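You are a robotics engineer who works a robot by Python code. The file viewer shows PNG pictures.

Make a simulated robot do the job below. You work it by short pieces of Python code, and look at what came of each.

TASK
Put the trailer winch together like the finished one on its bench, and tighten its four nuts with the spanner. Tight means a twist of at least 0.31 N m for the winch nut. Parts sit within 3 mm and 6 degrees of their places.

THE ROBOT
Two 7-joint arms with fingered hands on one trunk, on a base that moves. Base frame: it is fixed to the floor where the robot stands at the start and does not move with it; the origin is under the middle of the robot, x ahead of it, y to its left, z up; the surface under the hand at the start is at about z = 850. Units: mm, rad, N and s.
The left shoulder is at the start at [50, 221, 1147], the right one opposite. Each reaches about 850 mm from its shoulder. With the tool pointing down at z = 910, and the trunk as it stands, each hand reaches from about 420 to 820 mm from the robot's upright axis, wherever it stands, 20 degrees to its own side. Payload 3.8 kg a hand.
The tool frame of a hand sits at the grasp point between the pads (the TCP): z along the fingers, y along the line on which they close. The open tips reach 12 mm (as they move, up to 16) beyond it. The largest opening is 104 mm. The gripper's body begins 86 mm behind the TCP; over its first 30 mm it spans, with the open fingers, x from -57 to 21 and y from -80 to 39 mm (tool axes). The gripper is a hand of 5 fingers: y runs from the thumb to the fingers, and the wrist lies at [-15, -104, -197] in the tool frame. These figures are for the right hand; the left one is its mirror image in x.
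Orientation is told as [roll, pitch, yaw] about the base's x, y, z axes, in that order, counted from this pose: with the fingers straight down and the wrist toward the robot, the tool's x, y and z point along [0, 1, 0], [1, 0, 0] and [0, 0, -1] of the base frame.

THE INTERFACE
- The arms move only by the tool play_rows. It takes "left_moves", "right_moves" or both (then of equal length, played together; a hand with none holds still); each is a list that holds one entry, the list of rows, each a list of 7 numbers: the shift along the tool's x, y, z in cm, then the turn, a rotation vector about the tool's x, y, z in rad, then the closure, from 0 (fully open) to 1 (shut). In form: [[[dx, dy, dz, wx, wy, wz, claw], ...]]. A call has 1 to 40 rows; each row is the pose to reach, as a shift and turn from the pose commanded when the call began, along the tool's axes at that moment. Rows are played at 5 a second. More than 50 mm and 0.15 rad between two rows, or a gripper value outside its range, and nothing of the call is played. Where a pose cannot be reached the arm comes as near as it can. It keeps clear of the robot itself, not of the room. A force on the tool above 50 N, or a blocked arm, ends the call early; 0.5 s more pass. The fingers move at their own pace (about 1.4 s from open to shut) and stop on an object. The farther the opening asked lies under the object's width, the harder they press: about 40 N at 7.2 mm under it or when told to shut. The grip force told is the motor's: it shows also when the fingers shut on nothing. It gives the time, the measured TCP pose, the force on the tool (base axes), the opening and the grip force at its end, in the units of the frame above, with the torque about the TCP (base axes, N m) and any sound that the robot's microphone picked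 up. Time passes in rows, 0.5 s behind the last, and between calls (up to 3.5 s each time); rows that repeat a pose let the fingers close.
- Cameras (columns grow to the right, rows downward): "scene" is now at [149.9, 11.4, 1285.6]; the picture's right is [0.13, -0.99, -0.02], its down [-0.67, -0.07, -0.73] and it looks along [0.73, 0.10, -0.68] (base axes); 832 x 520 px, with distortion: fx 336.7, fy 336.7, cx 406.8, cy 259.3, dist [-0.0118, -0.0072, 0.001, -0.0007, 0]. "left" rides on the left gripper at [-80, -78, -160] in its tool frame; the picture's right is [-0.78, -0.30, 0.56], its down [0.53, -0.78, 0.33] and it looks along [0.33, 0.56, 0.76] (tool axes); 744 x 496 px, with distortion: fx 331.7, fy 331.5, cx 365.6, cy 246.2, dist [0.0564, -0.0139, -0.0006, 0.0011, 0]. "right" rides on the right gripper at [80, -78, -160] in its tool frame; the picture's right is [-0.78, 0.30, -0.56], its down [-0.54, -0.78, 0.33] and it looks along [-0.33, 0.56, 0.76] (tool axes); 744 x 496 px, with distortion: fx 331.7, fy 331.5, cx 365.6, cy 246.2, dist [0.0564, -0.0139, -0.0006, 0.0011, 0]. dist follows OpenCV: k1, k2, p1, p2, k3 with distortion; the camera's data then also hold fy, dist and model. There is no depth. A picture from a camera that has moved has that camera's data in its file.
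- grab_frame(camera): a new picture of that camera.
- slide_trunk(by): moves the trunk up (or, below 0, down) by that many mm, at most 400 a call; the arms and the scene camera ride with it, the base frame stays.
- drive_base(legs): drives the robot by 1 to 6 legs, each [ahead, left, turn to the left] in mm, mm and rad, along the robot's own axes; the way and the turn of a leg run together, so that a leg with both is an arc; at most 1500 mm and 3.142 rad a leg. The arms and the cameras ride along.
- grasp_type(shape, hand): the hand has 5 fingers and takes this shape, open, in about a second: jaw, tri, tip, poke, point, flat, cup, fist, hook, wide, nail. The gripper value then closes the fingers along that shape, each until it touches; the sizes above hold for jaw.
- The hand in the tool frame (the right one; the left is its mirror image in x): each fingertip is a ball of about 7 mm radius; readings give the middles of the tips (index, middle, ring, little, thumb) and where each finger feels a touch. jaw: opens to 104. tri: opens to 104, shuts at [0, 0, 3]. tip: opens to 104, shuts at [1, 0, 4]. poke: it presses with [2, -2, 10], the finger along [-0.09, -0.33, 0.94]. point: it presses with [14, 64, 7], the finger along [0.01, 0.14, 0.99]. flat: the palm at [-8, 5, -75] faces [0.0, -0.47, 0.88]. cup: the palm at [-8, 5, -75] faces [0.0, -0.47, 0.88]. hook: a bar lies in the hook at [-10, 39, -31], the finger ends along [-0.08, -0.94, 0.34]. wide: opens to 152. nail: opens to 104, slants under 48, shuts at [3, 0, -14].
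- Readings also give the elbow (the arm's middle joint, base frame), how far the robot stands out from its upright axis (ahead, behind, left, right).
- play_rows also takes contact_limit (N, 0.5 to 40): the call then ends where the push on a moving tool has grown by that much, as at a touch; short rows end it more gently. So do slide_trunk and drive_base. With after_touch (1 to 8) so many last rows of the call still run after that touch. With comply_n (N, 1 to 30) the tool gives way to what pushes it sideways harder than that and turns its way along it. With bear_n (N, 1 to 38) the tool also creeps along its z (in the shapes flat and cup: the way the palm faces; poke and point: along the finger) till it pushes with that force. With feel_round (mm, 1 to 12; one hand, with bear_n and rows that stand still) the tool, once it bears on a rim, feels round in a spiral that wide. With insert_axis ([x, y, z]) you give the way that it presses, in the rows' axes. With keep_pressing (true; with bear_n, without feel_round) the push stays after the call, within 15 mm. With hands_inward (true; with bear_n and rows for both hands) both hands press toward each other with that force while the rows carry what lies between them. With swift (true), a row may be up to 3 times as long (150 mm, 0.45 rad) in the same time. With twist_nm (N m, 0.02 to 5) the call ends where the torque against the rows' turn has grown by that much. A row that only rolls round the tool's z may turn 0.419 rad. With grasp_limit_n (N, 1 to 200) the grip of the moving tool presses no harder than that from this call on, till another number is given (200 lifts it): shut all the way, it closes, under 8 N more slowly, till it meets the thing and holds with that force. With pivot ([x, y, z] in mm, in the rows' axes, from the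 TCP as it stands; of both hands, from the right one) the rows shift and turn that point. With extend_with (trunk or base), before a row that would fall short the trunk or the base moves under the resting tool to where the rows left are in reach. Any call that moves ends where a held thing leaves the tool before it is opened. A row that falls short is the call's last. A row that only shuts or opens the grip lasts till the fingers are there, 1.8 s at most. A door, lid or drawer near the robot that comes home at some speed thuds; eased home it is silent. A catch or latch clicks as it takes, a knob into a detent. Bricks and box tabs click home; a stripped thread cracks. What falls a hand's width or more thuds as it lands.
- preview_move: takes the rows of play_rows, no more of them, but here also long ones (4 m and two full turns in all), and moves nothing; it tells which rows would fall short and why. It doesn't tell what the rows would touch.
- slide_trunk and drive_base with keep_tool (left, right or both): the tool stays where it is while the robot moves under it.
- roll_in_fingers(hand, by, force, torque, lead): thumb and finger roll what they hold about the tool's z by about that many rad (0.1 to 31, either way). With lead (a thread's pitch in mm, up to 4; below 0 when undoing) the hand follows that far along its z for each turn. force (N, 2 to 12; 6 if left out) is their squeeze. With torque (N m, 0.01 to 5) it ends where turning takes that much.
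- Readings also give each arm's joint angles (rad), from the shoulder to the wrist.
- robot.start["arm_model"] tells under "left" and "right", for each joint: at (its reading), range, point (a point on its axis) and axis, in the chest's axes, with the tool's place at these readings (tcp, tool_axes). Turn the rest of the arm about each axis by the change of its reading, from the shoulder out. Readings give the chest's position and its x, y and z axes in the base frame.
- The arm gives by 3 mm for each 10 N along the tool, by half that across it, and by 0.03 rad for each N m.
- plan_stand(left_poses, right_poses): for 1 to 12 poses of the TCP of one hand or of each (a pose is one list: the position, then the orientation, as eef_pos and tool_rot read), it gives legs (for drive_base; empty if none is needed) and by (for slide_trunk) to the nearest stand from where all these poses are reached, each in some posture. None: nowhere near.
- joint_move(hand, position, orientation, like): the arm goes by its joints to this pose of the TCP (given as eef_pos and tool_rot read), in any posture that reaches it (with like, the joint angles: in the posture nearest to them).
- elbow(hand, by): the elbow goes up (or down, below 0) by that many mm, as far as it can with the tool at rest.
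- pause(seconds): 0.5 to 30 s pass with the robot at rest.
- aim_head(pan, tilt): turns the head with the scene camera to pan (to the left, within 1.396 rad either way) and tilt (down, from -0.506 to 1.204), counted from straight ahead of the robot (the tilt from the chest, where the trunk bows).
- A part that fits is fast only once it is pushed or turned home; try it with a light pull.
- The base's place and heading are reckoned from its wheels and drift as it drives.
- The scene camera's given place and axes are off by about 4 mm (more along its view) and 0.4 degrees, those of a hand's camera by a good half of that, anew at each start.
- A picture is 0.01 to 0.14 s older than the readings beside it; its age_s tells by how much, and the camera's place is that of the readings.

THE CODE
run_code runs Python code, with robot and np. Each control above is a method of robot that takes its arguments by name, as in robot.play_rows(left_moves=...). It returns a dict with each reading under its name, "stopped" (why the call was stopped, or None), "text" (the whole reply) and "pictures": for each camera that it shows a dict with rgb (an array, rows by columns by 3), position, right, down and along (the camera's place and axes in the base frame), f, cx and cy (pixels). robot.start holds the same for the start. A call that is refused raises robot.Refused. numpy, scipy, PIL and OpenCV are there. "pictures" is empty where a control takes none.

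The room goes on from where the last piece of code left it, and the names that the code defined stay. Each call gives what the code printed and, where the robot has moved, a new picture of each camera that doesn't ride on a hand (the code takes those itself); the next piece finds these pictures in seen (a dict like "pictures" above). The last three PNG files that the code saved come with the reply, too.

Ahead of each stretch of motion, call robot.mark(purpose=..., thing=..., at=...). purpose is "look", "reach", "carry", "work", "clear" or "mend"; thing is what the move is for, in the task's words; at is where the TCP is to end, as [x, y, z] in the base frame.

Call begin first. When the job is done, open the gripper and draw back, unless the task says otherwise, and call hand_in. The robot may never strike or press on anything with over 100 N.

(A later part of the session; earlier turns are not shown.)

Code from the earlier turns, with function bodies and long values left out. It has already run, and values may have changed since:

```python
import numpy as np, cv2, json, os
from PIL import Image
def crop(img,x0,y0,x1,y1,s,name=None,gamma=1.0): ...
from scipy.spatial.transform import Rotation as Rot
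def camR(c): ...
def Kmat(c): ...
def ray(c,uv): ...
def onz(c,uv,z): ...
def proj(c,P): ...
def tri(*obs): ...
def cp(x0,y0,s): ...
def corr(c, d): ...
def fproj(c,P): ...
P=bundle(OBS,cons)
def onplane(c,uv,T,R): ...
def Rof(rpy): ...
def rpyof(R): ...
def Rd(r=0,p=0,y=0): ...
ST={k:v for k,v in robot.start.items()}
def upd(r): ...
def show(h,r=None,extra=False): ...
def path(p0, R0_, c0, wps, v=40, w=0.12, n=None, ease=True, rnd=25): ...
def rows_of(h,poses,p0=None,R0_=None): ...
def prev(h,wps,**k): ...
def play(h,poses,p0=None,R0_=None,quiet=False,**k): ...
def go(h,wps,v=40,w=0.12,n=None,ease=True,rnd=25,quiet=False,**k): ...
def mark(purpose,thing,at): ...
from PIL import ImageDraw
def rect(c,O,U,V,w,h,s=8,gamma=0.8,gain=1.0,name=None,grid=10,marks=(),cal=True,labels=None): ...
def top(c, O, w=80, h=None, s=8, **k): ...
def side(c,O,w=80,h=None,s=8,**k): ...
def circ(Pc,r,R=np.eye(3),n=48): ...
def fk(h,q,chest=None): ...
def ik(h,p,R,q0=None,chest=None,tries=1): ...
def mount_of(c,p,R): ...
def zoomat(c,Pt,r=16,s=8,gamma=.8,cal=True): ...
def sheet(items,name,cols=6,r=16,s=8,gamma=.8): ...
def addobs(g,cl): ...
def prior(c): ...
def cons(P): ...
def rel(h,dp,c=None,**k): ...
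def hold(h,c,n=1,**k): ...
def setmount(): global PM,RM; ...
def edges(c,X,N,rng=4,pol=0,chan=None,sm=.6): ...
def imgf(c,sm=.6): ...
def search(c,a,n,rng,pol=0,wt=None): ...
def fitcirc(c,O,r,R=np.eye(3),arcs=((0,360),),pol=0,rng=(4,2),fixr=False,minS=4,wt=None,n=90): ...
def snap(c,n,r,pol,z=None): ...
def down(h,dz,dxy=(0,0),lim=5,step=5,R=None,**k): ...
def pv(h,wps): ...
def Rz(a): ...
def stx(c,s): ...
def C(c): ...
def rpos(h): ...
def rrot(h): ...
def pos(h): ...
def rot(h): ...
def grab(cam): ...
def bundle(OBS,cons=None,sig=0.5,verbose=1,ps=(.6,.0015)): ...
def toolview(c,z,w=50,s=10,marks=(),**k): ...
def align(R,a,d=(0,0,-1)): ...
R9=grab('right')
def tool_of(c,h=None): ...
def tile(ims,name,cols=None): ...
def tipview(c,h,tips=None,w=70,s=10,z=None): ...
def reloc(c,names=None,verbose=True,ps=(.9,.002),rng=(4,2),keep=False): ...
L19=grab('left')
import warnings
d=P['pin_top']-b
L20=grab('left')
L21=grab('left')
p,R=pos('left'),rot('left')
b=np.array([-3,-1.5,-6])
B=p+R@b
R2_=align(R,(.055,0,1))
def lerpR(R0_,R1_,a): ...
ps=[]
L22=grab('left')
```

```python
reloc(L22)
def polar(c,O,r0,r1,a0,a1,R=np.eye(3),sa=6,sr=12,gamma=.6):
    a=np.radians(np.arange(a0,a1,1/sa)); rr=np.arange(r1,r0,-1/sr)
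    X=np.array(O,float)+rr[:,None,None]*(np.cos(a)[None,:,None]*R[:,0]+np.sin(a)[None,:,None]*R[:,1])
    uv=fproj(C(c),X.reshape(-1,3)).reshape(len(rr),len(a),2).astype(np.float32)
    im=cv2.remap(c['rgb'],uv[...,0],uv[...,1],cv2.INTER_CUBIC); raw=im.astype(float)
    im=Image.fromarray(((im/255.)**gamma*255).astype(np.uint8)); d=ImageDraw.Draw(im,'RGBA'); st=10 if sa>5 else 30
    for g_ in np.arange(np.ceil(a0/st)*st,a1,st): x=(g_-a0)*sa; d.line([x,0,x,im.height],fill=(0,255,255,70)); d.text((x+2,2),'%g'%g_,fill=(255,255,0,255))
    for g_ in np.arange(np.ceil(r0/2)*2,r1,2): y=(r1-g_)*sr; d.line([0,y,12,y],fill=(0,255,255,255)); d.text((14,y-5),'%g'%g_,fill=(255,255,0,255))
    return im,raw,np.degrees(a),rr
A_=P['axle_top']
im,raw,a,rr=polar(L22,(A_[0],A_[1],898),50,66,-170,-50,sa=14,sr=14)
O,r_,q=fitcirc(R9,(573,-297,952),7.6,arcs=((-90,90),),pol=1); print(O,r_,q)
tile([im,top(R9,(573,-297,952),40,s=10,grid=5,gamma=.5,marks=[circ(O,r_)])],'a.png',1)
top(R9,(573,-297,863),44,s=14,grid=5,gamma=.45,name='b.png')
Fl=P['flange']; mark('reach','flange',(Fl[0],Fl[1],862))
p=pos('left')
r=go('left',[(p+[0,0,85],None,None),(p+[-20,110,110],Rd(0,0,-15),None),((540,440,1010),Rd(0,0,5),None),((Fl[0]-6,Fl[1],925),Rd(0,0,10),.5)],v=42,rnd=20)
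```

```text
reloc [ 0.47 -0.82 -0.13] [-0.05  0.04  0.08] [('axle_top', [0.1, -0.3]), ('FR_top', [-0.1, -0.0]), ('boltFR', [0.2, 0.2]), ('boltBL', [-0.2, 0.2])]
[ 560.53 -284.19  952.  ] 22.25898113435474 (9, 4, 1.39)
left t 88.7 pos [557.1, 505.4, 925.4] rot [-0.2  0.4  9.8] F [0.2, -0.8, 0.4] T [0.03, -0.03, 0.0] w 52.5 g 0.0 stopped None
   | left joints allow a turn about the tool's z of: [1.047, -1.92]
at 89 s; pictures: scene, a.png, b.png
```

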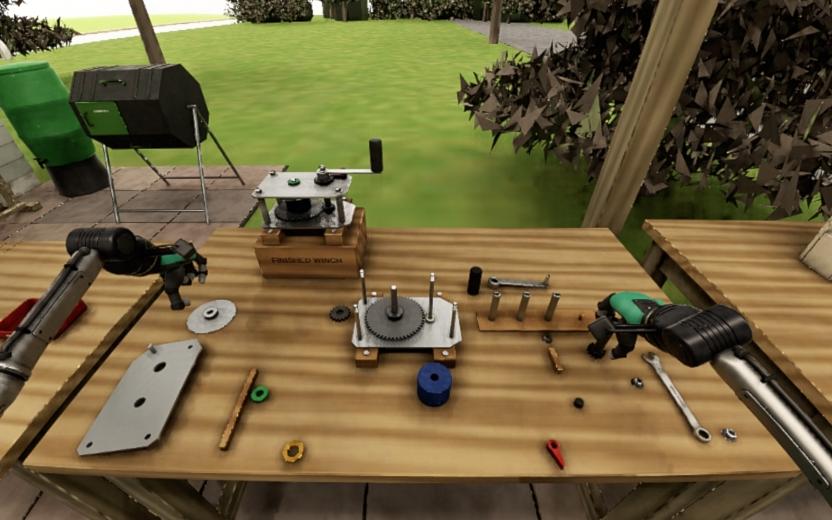

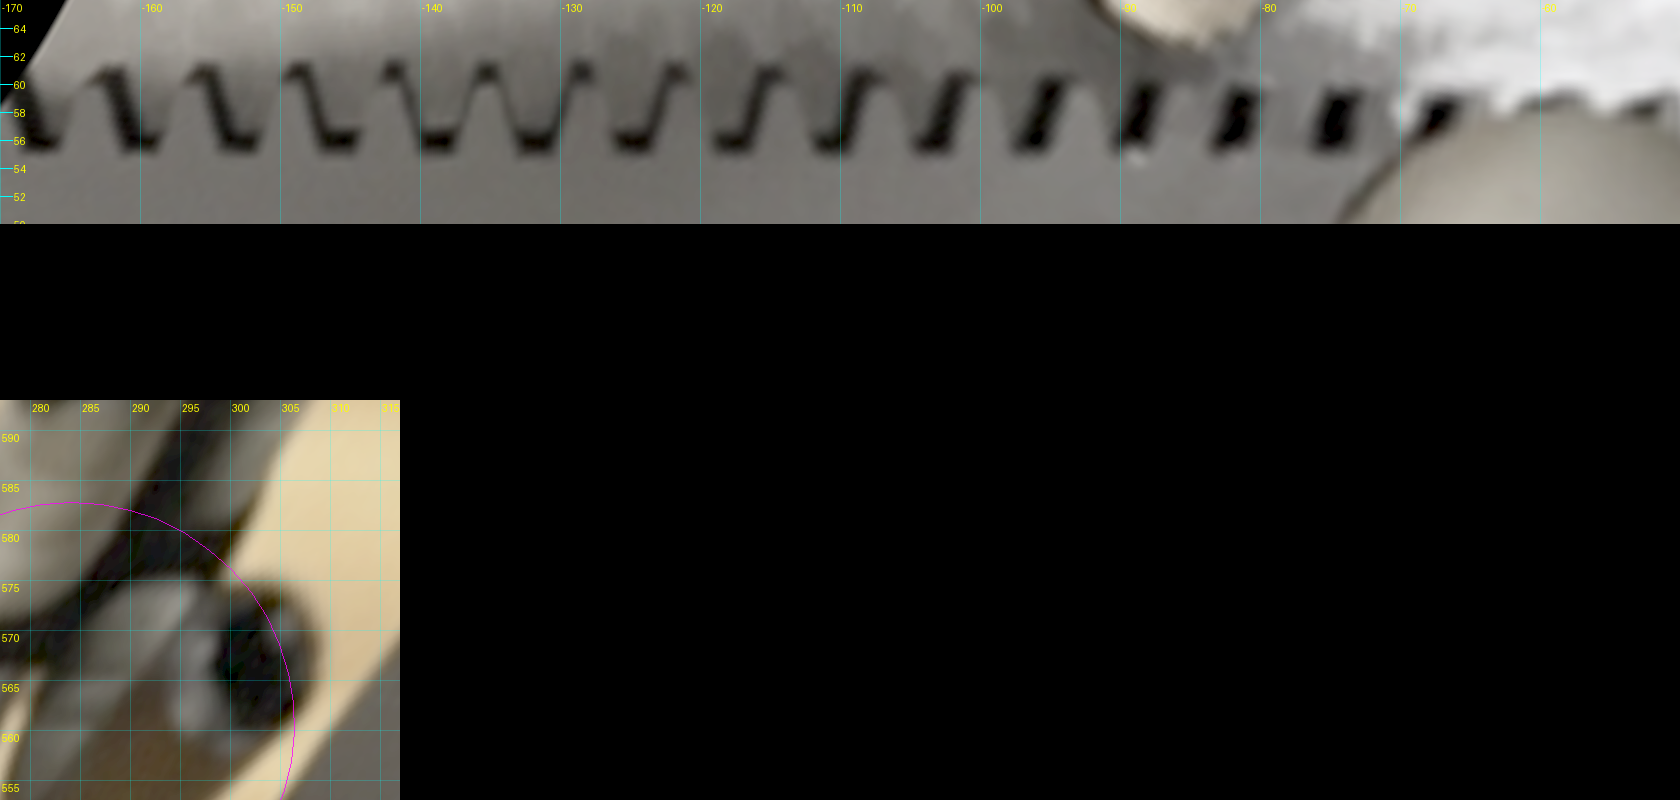

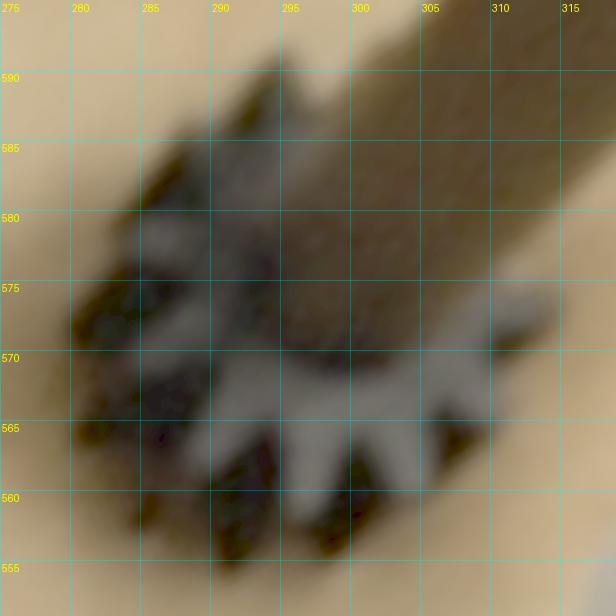

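```python
R10=grab('right'); S9=grab('scene'); show('right',ST,True)
tile([top(R10,(573,-297,952),40,s=12,grid=5,gamma=.5),top(R10,(573,-297,863),40,s=12,grid=5,gamma=.45),side(S9,(573,-298,890),80,110,5,gamma=.5),crop(R10['rgb'],260,180,460,400,2.4,gamma=.6)],'a.png')
```

```text
right t 88.7 pos [551.4, -294.3, 922.7] rot [ -4.6 -11.7   0.3] F [0.9, 0.4, 0.2] T [0.01, -0.03, 0.02] w 47.1 g 0.0 stopped None
   | left joints allow a turn about the tool's z of: [1.047, -1.92]
   tips [[7.7, 30.0, 4.3], [-8.3, 30.9, 3.3], [-24.4, -5.7, -56.0], [-36.7, -8.3, -60.9], [-0.6, -31.3, 2.6]] q [0.307, 0.766, -0.339, 1.854, 0.374, -1.049, 0.499]
at 89 s; pictures: a.png
```

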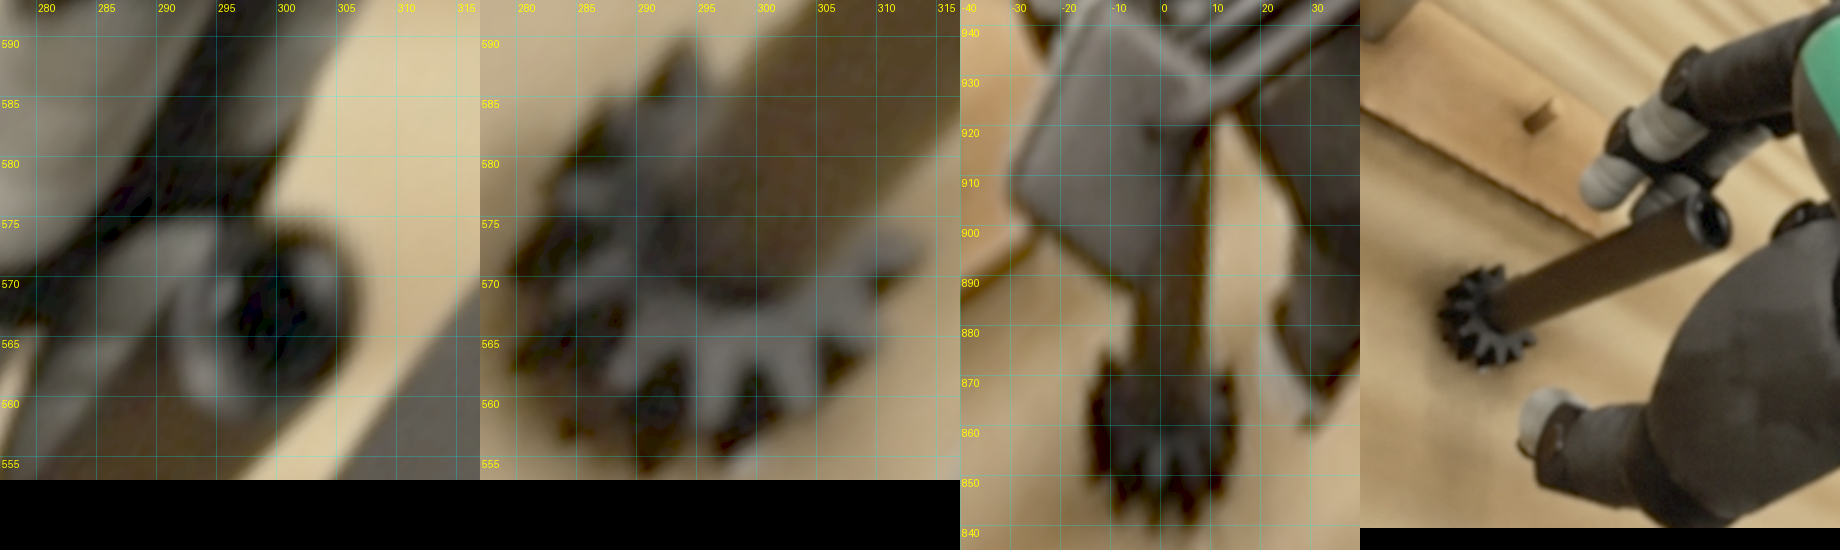

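```python
mark('reach','pinion shaft',(574,-298,927))
r=go('right',[((574,-298,927),Rd(0,0,0),.6)],n=7)
R11=grab('right')
tile([top(R11,(574,-298,952),40,s=12,grid=5,gamma=.5),top(R11,(574,-298,863),40,s=12,grid=5,gamma=.45),crop(R11['rgb'],260,180,460,400,2.4,gamma=.6)],'a.png'); print(tool_of(R11)[0])
```

```text
right t 90.3 pos [571.5, -298.3, 926.0] rot [ 0.2  0.1 -0.2] F [0.2, 0.6, -0.1] T [0.01, 0.02, 0.0] w 40.9 g 0.1 stopped None
   | right joints allow a turn about the tool's z of: [2.269, -1.745]
[ 573.32 -298.83  927.34]
at 90 s; pictures: scene, a.png
```

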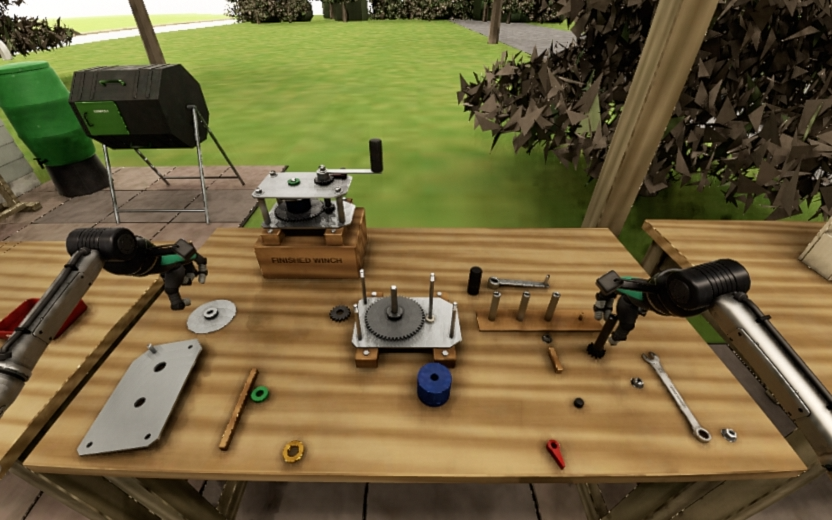

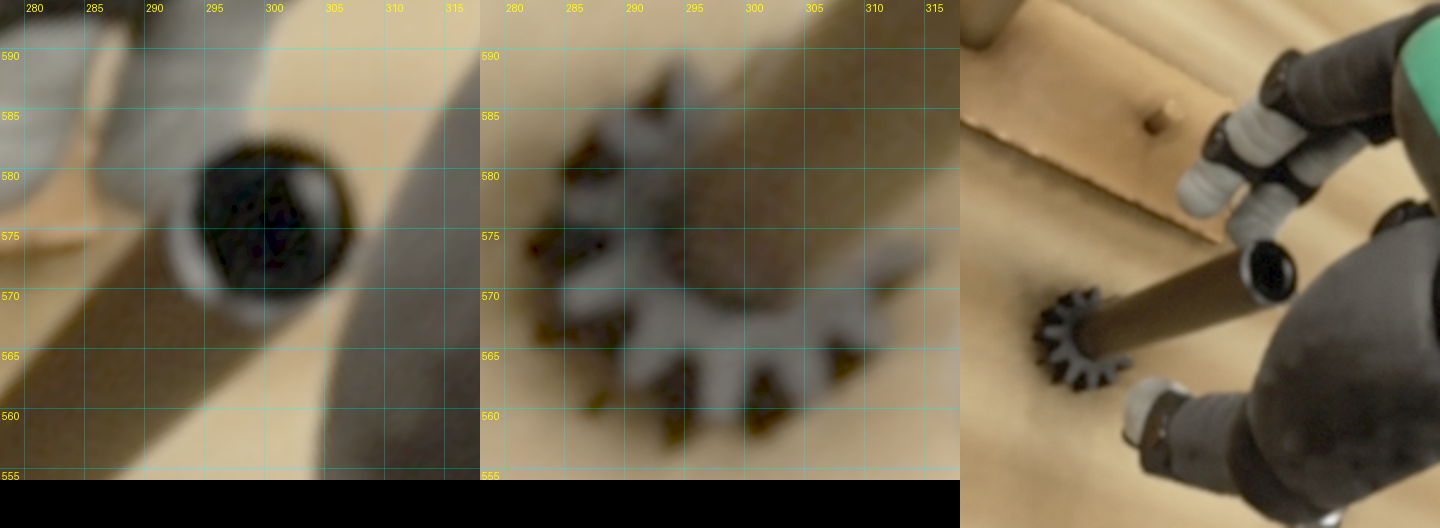

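```python
p,R=pos('right'),rot('right'); q=p+[.1,-1.4,0]
r=play('right',[(q,R,.7),(q,R,.8),(q,R,1),(q,R,1),(q,R,1)],grasp_limit_n=8); show('right',r,True)
R12=grab('right'); tile([toolview(R11,-25,110,7,gamma=.6),toolview(R12,-25,110,7,gamma=.6)],'a.png')
```

```text
right t 92.7 pos [573.9, -300.7, 927.3] rot [ 0.2  0.1 -0.1] F [0.2, 0.3, 0.7] T [-0.01, -0.04, 0.04] w 11.0 g 8.3 stopped None
   | left_mean force: [-0.06, -0.01, -0.07]
   | right_mean force: [0.22, -0.1, -0.09]
   | right_touch: [[4.9, 7.1, 4.6], [-5.2, 7.0, 4.4], -, -, [1.2, -7.0, 1.6]]
   | right joints allow a turn about the tool's z of: [2.269, -1.745]
right t 92.7 pos [573.9, -300.7, 927.3] rot [ 0.2  0.1 -0.1] F [0.2, 0.3, 0.7] T [-0.01, -0.04, 0.04] w 11.0 g 8.3 stopped None
   | left_mean force: [-0.06, -0.01, -0.07]
   | right_mean force: [0.22, -0.1, -0.09]
   | right_touch: [[4.9, 7.1, 4.6], [-5.2, 7.0, 4.4], -, -, [1.2, -7.0, 1.6]]
   | right joints allow a turn about the tool's z of: [2.269, -1.745]
   tips [[9.7, 10.7, 3.8], [-8.5, 11.1, 4.1], [-25.2, -6.9, -59.5], [-35.7, -8.2, -66.2], [0.5, -13.3, 1.0]] q [0.543, 0.7, -0.382, 1.618, 0.606, -1.223, 0.346]
at 93 s; pictures: scene, a.png
```

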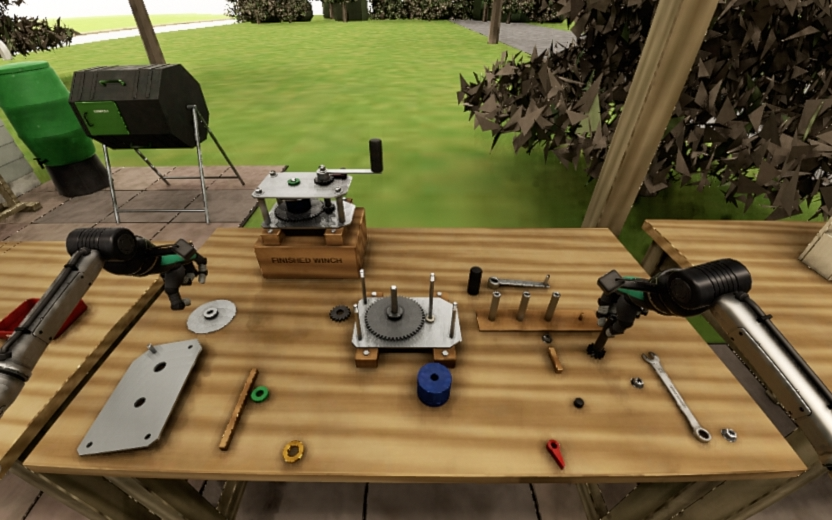

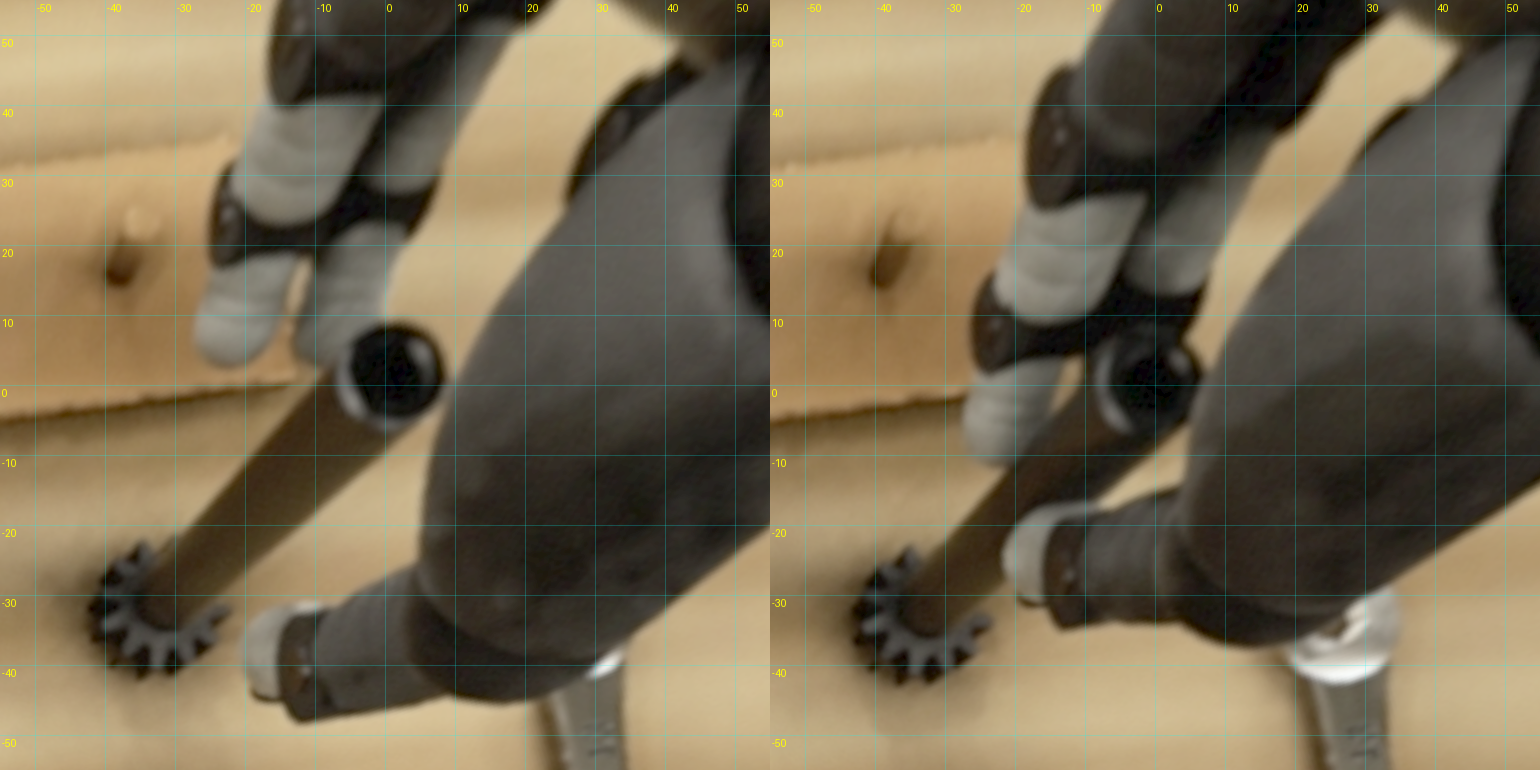

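```python
T=P['pin_top']; mark('carry','pinion shaft',(T[0],T[1],970))
p=pos('right')
r=go('right',[(p+[0,0,40],None,None),(p+[0,30,150],Rd(0,0,4),None),((T[0],T[1]-20,1100),Rd(0,0,15),None),((T[0]-.5,T[1]-1,1096),None,None)],v=35,rnd=25); show('right',r,True)
R13=grab('right'); S10=grab('scene'); reloc(R13,keep=True)
p,R=tool_of(R13); print(R.T@(T-p))
tile([toolview(R12,64,44,14,gamma=.5,grid=5),toolview(R13,64,44,14,gamma=.5,grid=5),toolview(R13,-25,44,14,gamma=.5,grid=5)],'a.png')
tile([crop(R13['rgb'],0,0,744,496,1.6),side(S10,T+[0,0,30],60,110,7,gamma=.6)],'b.png')
```

```text
right t 96.3 pos [583.4, 28.4, 1095.2] rot [-0.3 -0.1 15.1] F [-0.6, 0.6, -2.0] T [-0.01, 0.01, -0.03] w 10.6 g 7.8 stopped None
   | right_touch: [[4.6, 6.8, 3.1], [-5.9, 6.7, 3.8], -, -, [1.4, -6.8, 2.2]]
   | right joints allow a turn about the tool's z of: [1.396, -1.571]
right t 96.3 pos [583.4, 28.4, 1095.2] rot [-0.3 -0.1 15.1] F [-0.6, 0.6, -2.0] T [-0.01, 0.01, -0.03] w 10.6 g 7.8 stopped None
   | right_touch: [[4.6, 6.8, 3.1], [-5.9, 6.7, 3.8], -, -, [1.4, -6.8, 2.2]]
   | right joints allow a turn about the tool's z of: [1.396, -1.571]
   tips [[9.1, 10.2, 3.1], [-8.5, 11.1, 4.1], [-25.0, -3.8, -65.6], [-36.7, -4.9, -70.0], [-0.1, -12.7, 0.8]] q [1.161, 0.115, -0.806, 1.431, 0.527, -1.583, 0.567]
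reloc [-1.4   0.27  1.21] [ 0.01 -0.07  0.09] [('axle_top', [-0.1, 0.3]), ('FL_top', [0.2, -0.1]), ('BL_top', [-0.0, 0.3]), ('boltFL', [-0.1, -0.0]), ('boltFR', [-0.3, -0.1]), ('boltBR', [0.1, -0.3]), ('boltBL', [0.0, -0.0])]
[-1.35  0.86 89.03]
at 96 s; pictures: scene, a.png, b.png
```

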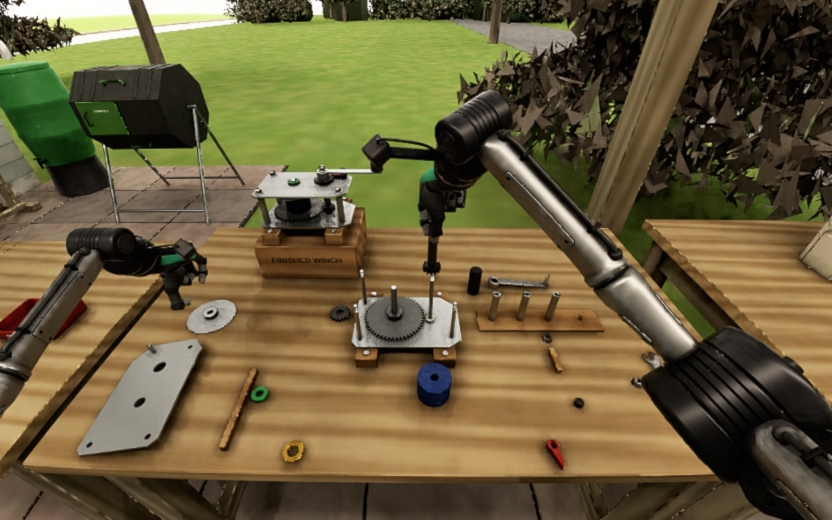

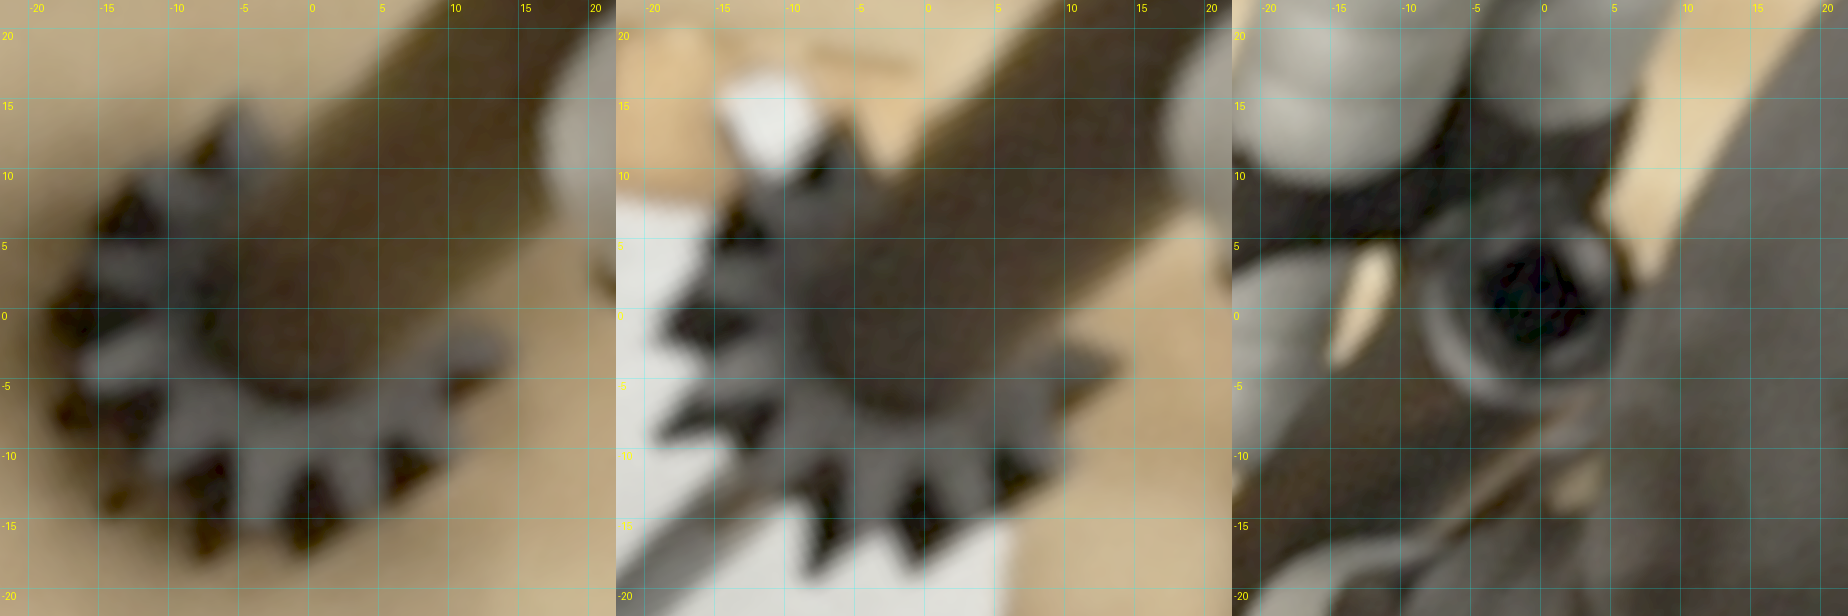

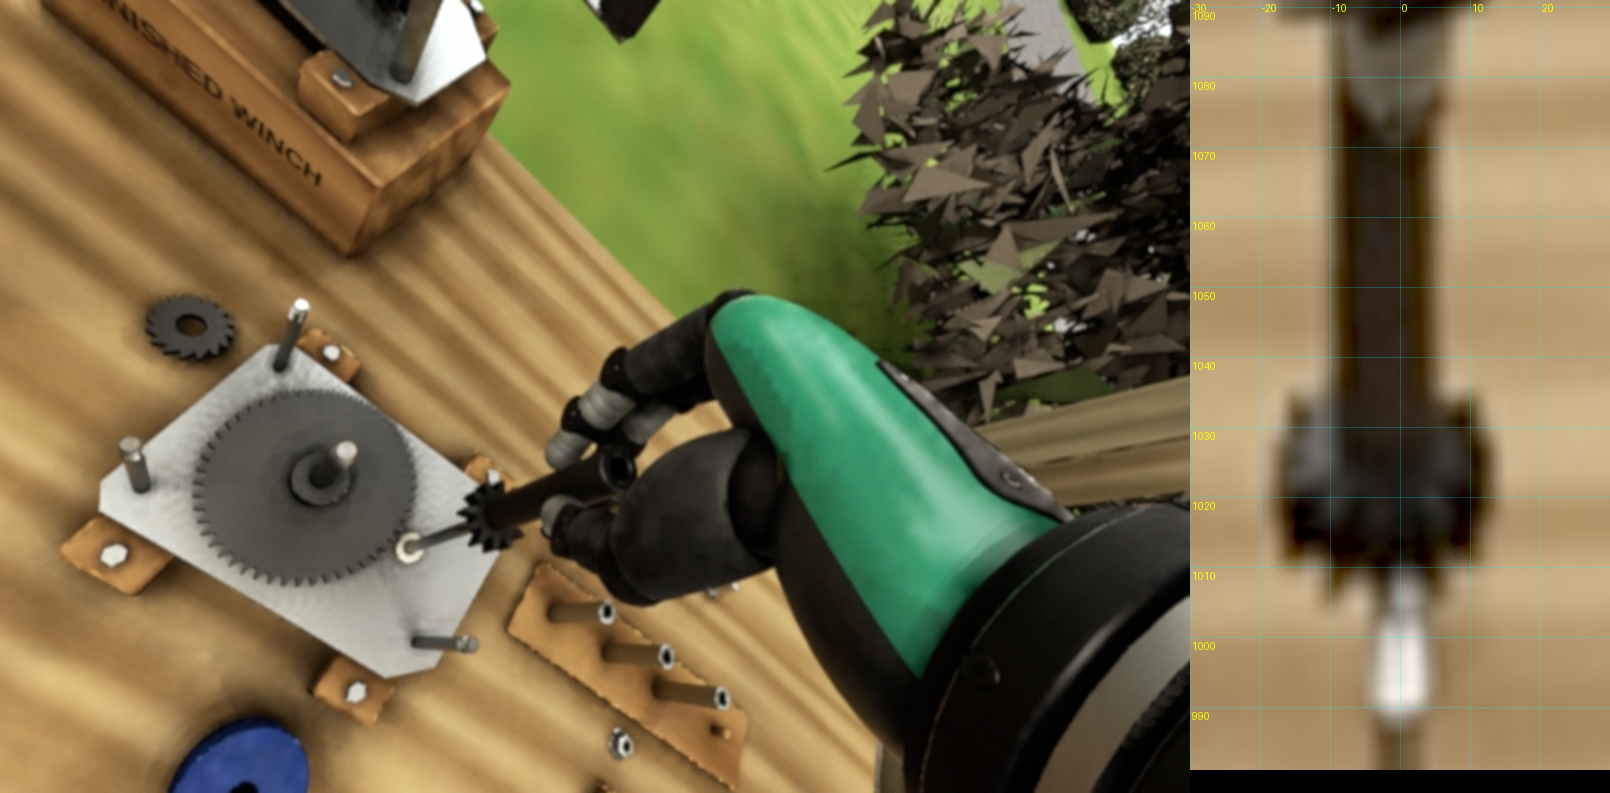

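```python
d=R@np.array([-2.5,1.3,0]); p=pos('right'); Rn=Rz(np.radians(3.5))@rot('right')
r=go('right',[(p+[d[0],d[1],-6],Rn,None)],n=2,ease=False)
r=down('right',108,lim=4,step=5)
R14=grab('right'); reloc(R14,keep=True); p,R=tool_of(R14); print(p)
tile([top(R14,(T[0],T[1]+8,p[2]-78),60,s=12,gamma=.5,grid=5),top(R14,(T[0],T[1]+8,898),60,s=12,gamma=.5,grid=5)],'a.png')
```

```text
right t 97.4 pos [586.2, 25.9, 1089.4] rot [-0.4 -0.1 18.5] F [-0.3, -0.7, -1.4] T [0.02, 0.03, -0.02] w 10.6 g 7.8 stopped None
   | right_touch: [[5.6, 7.3, 2.2], [-6.1, 6.9, 3.8], -, -, [1.1, -7.4, 1.7]]
   | right joints allow a turn about the tool's z of: [1.571, -1.396]
right t 102.1 pos [584.5, 27.1, 982.6] rot [-0.4 -0.2 18.5] F [0.4, 0.0, -1.0] T [-0.02, 0.03, 0.01] w 11.4 g 8.2 stopped None
   | right_touch: [[3.7, 6.4, 3.2], [-5.4, 7.2, 4.2], -, -, [0.5, -6.8, 2.4]]
   | right joints allow a turn about the tool's z of: [1.571, -1.396]
reloc [-1.42 -0.21  1.26] [ 0.02 -0.05 -0.  ] [('axle_top', [0.0, 0.4]), ('pin_top', [-0.2, -0.2]), ('FL_top', [-0.1, -0.2]), ('BL_top', [0.2, 0.2]), ('boltFL', [-0.0, 0.1]), ('boltFR', [0.1, -0.2]), ('boltBL', [0.0, -0.1])]
[585.26  27.71 981.06]
at 102 s; pictures: scene, a.png
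```

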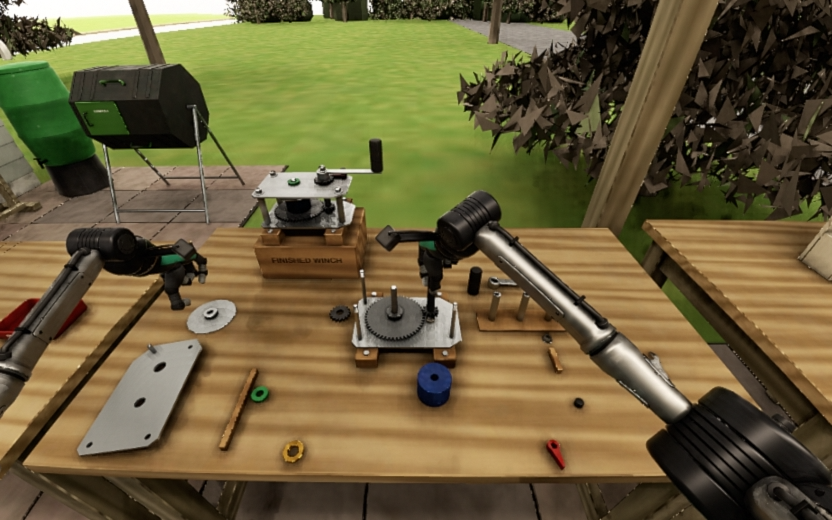

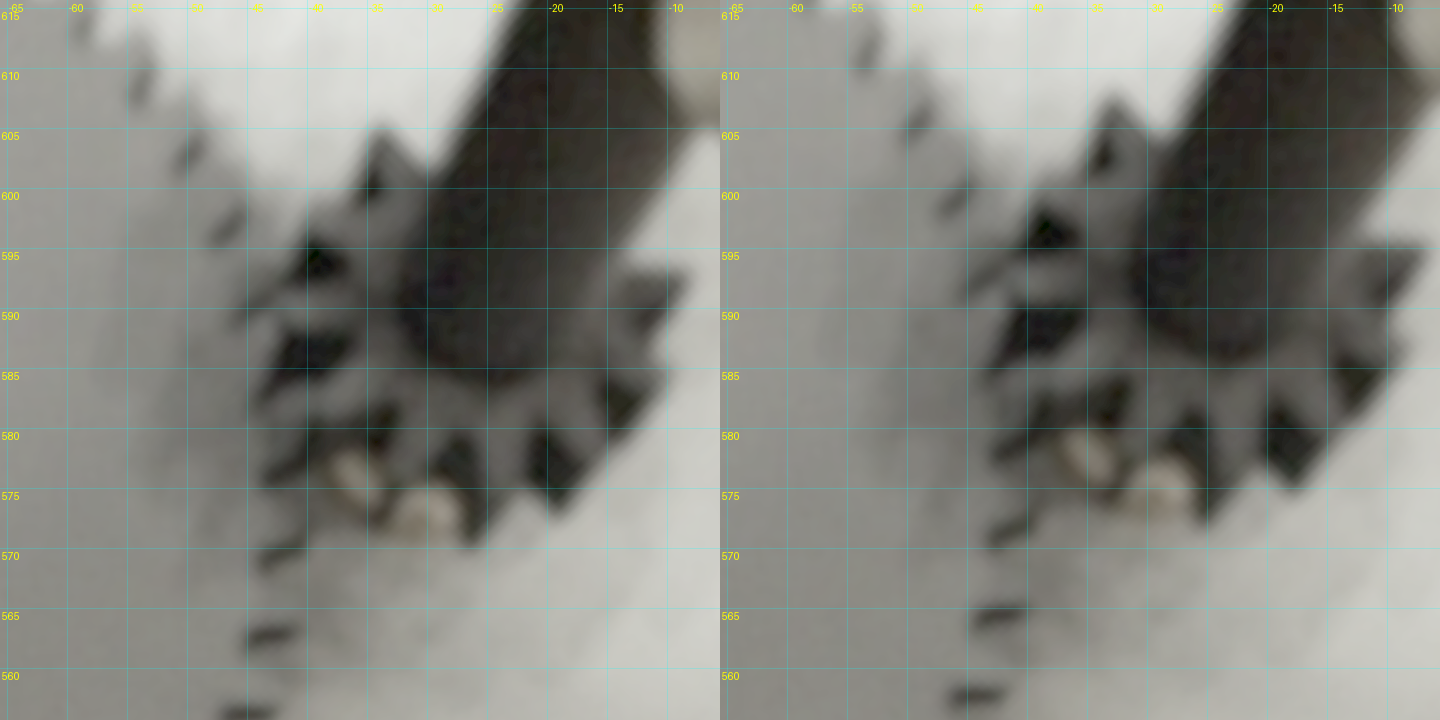

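```python
r=down('right',15,lim=4,step=2.5)
R15=grab('right'); reloc(R15,keep=True); p,R=tool_of(R15); print(p)
tile([top(R15,(T[0],T[1]+8,905),60,s=12,gamma=.5,grid=5),toolview(R15,-25,44,14,gamma=.5,grid=5)],'a.png')
```

```text
right t 103.7 pos [585.1, 26.2, 968.7] rot [-0.3 -0.3 18.5] F [-0.6, -0.2, 2.0] T [-0.01, -0.01, 0.0] w 11.9 g 7.6 stopped None
   | right_touch: [[4.2, 7.1, 2.4], [-4.2, 6.7, 5.0], -, -, [-0.3, -6.4, 1.2]]
   | right joints allow a turn about the tool's z of: [1.396, -1.396]
reloc [-1.09 -0.44  0.74] [ 0.01 -0.02  0.06] [('axle_top', [0.1, 0.2]), ('FR_top', [-0.3, -0.0]), ('FL_top', [-0.1, -0.2]), ('BL_top', [0.1, 0.1]), ('boltFL', [-0.0, -0.0]), ('boltFR', [0.4, -0.1]), ('boltBL', [-0.0, 0.1])]
[585.39  27.74 967.67]
at 104 s; pictures: scene, a.png
```

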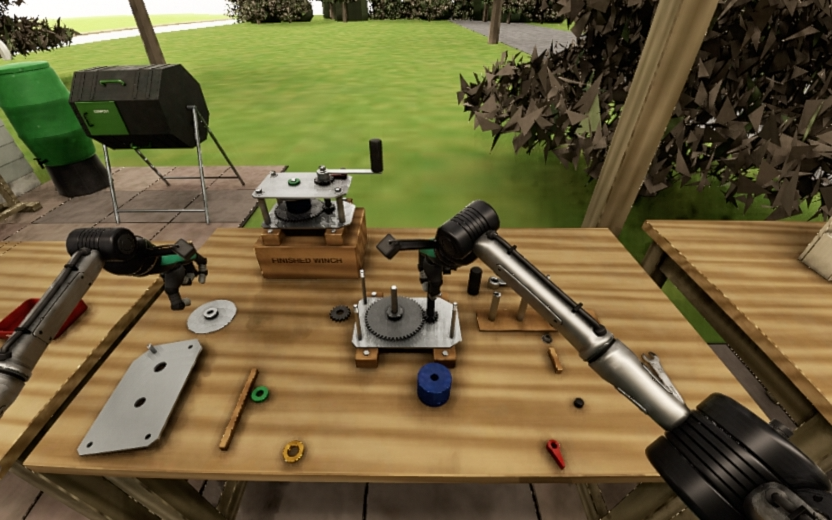

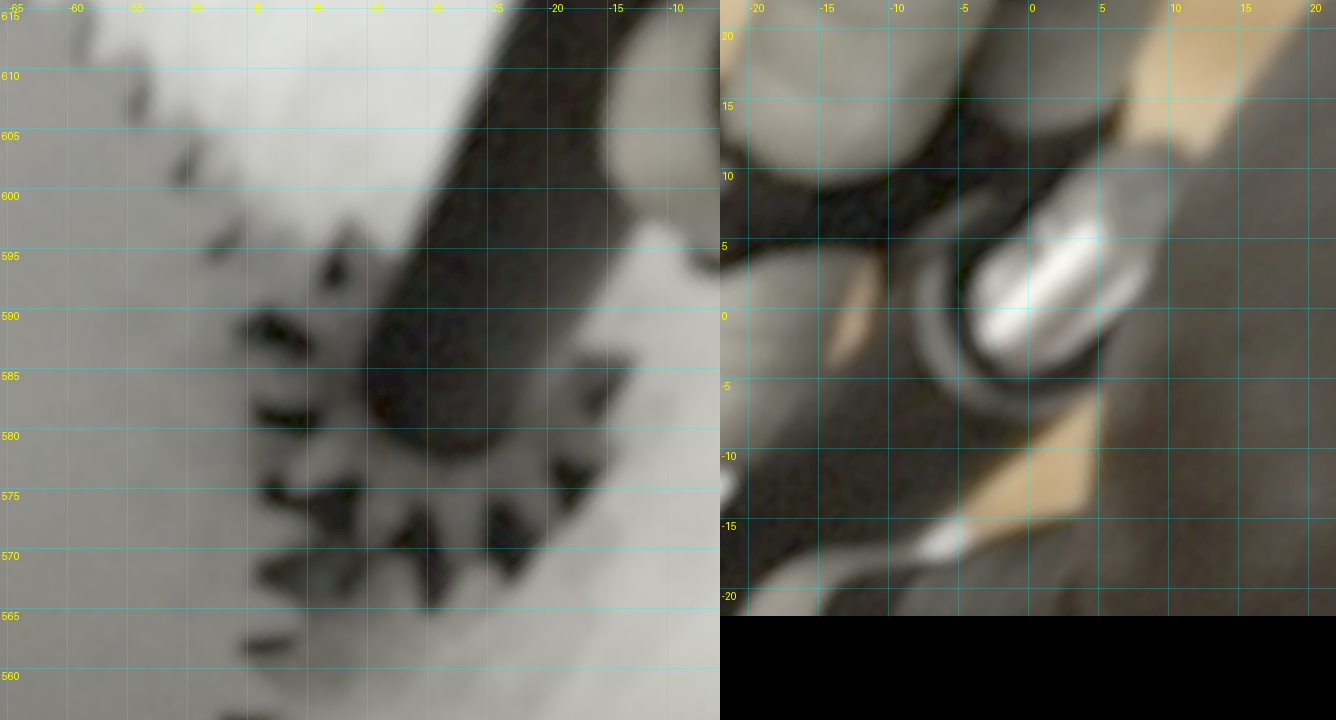

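```python
mark('clear','pinion shaft',(585,27,1030))
r=hold('right',.65,1,quiet=True)
D=P['drum']; mark('reach','drum',(D[0],D[1],888))
p=pos('right')
r=go('right',[(p+[0,0,62],None,.6),((480,10,1040),None,.3),((D[0],D[1],1000),Rd(0,0,20),.22),((D[0],D[1],925),None,.2)],v=35,rnd=15)
R16=grab('right'); reloc(R16,keep=True); p,R=tool_of(R16)
O,r_,q=fitcirc(R16,D-[0,0,.5],6.5,pol=1); print(O,r_,q,p)
O2,r2,q=fitcirc(R16,D,28,arcs=((-100,60),)); print(O2,r2,q)
tile([top(R16,D,80,s=8,grid=10,marks=[circ(O,r_),circ(O2,r2)]),crop(R16['rgb'],0,0,744,496,1.4)],'a.png')
```

```text
right t 108.1 pos [447.4, 8.6, 926.1] rot [ 0.3  0.2 20.1] F [0.1, 0.4, 0.4] T [0.01, -0.02, -0.02] w 80.3 g 0.0 stopped None
   | right joints allow a turn about the tool's z of: [1.047, -3.665]
reloc [-0.94  0.03  0.89] [ 0.03 -0.05 -0.04] [('axle_top', [-0.3, 0.3]), ('pin_top', [0.1, 0.0]), ('boltFL', [0.0, 0.0]), ('boltFR', [0.1, -0.2]), ('boltBL', [0.0, -0.2])]
[449.05   9.04 894.58] 6.636711241350354 (90, 77, 0.2) [448.22   9.51 924.6 ]
[449.14   8.92 895.08] 28.514141659198767 (40, 40, 0.15)
at 108 s; pictures: scene, a.png
```

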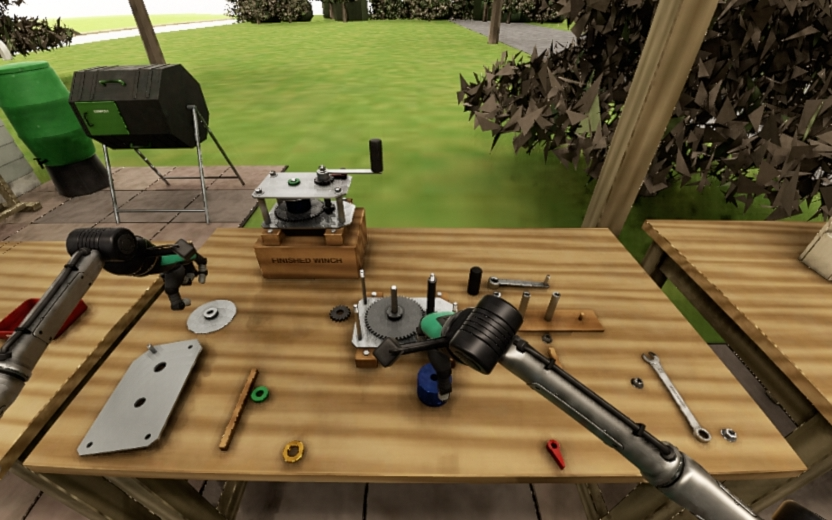

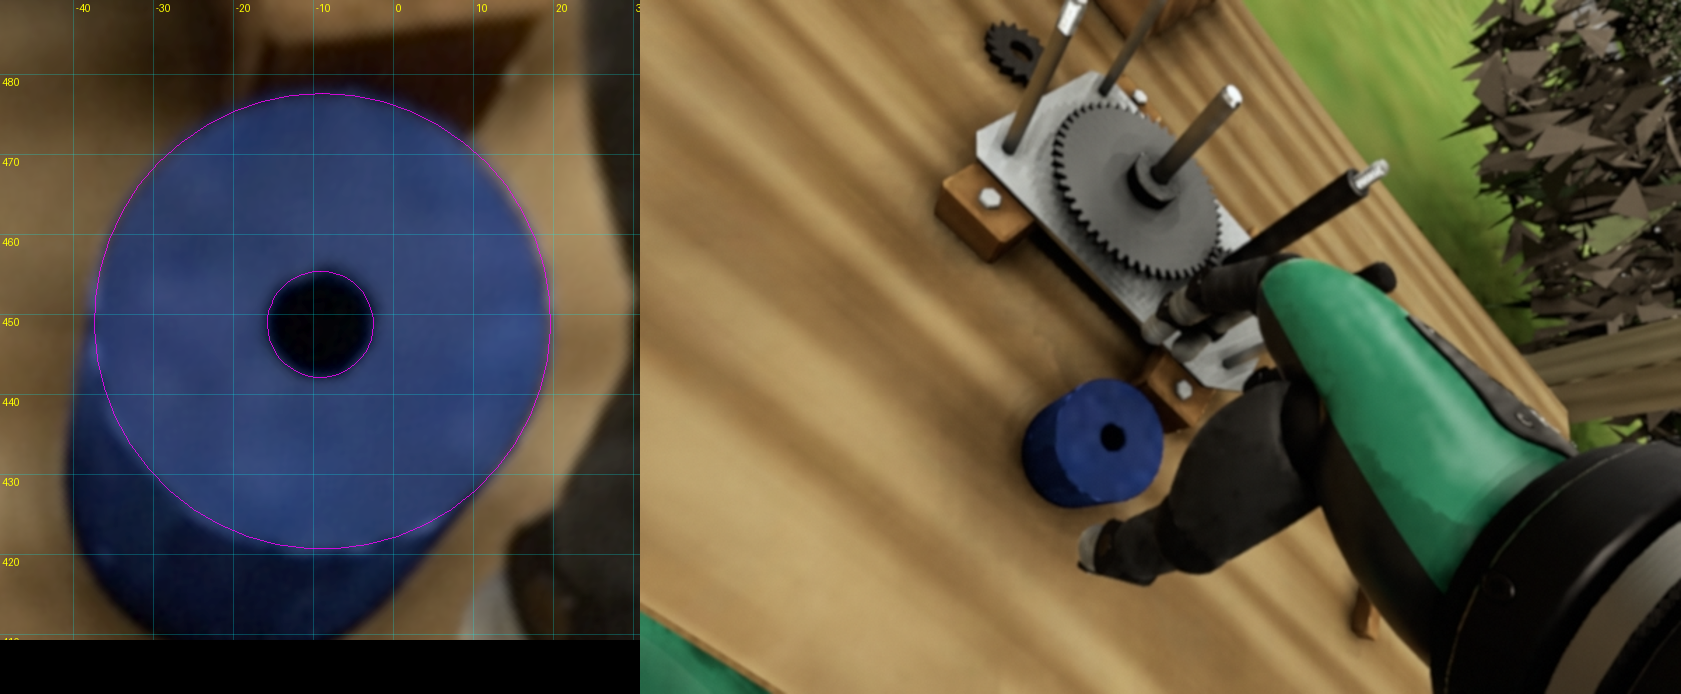

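```python
def grip(h,f,n=3,maxn=3,**k):
    for i in range(maxn):
        r=hold(h,1,n,grasp_limit_n=f,quiet=True,**k)
        if r[h+'_gripper_force']>.75*f: break
        n=2
    show(h,r,True); return r
d=np.array([449.1,9.0,0])-p; p0=pos('right'); Rn=Rd(0,0,35)
r=go('right',[(p0+[d[0],d[1],-18],Rn,.28),(p0+[d[0],d[1],887-p[2]],None,.28)],v=15)
r=grip('right',15)
R17=grab('right'); toolview(R17,-8,80,8).save('a.png')
```

```text
right t 109.7 pos [450.0, 9.2, 887.0] rot [ 0.1  0.  34.8] F [-0.4, -0.4, -0.4] T [0.0, 0.02, 0.02] w 73.6 g 0.1 stopped None
   | right joints allow a turn about the tool's z of: [1.571, -3.316]
right t 111.4 pos [450.2, 9.3, 886.9] rot [ 0.1 -0.1 34.7] F [-0.8, -0.2, 0.7] T [-0.04, 0.02, 0.0] w 50.7 g 14.8 stopped None
   | left_mean force: [-0.05, 0.05, 0.0]
   | right_mean force: [-0.19, 0.17, -0.06]
   | right_touch: [[7.8, 27.7, 3.3], [-7.7, 29.5, 4.1], -, -, [0.2, -27.9, 2.9]]
   | right joints allow a turn about the tool's z of: [1.571, -3.316]
   tips [[9.0, 31.8, 3.9], [-7.8, 32.4, 2.2], [-25.6, -6.7, -60.4], [-36.3, -9.0, -66.6], [0.4, -32.5, 3.1]] q [0.656, 0.483, -0.993, 1.874, 0.499, -1.197, 0.466]
at 111 s; pictures: scene, a.png
```

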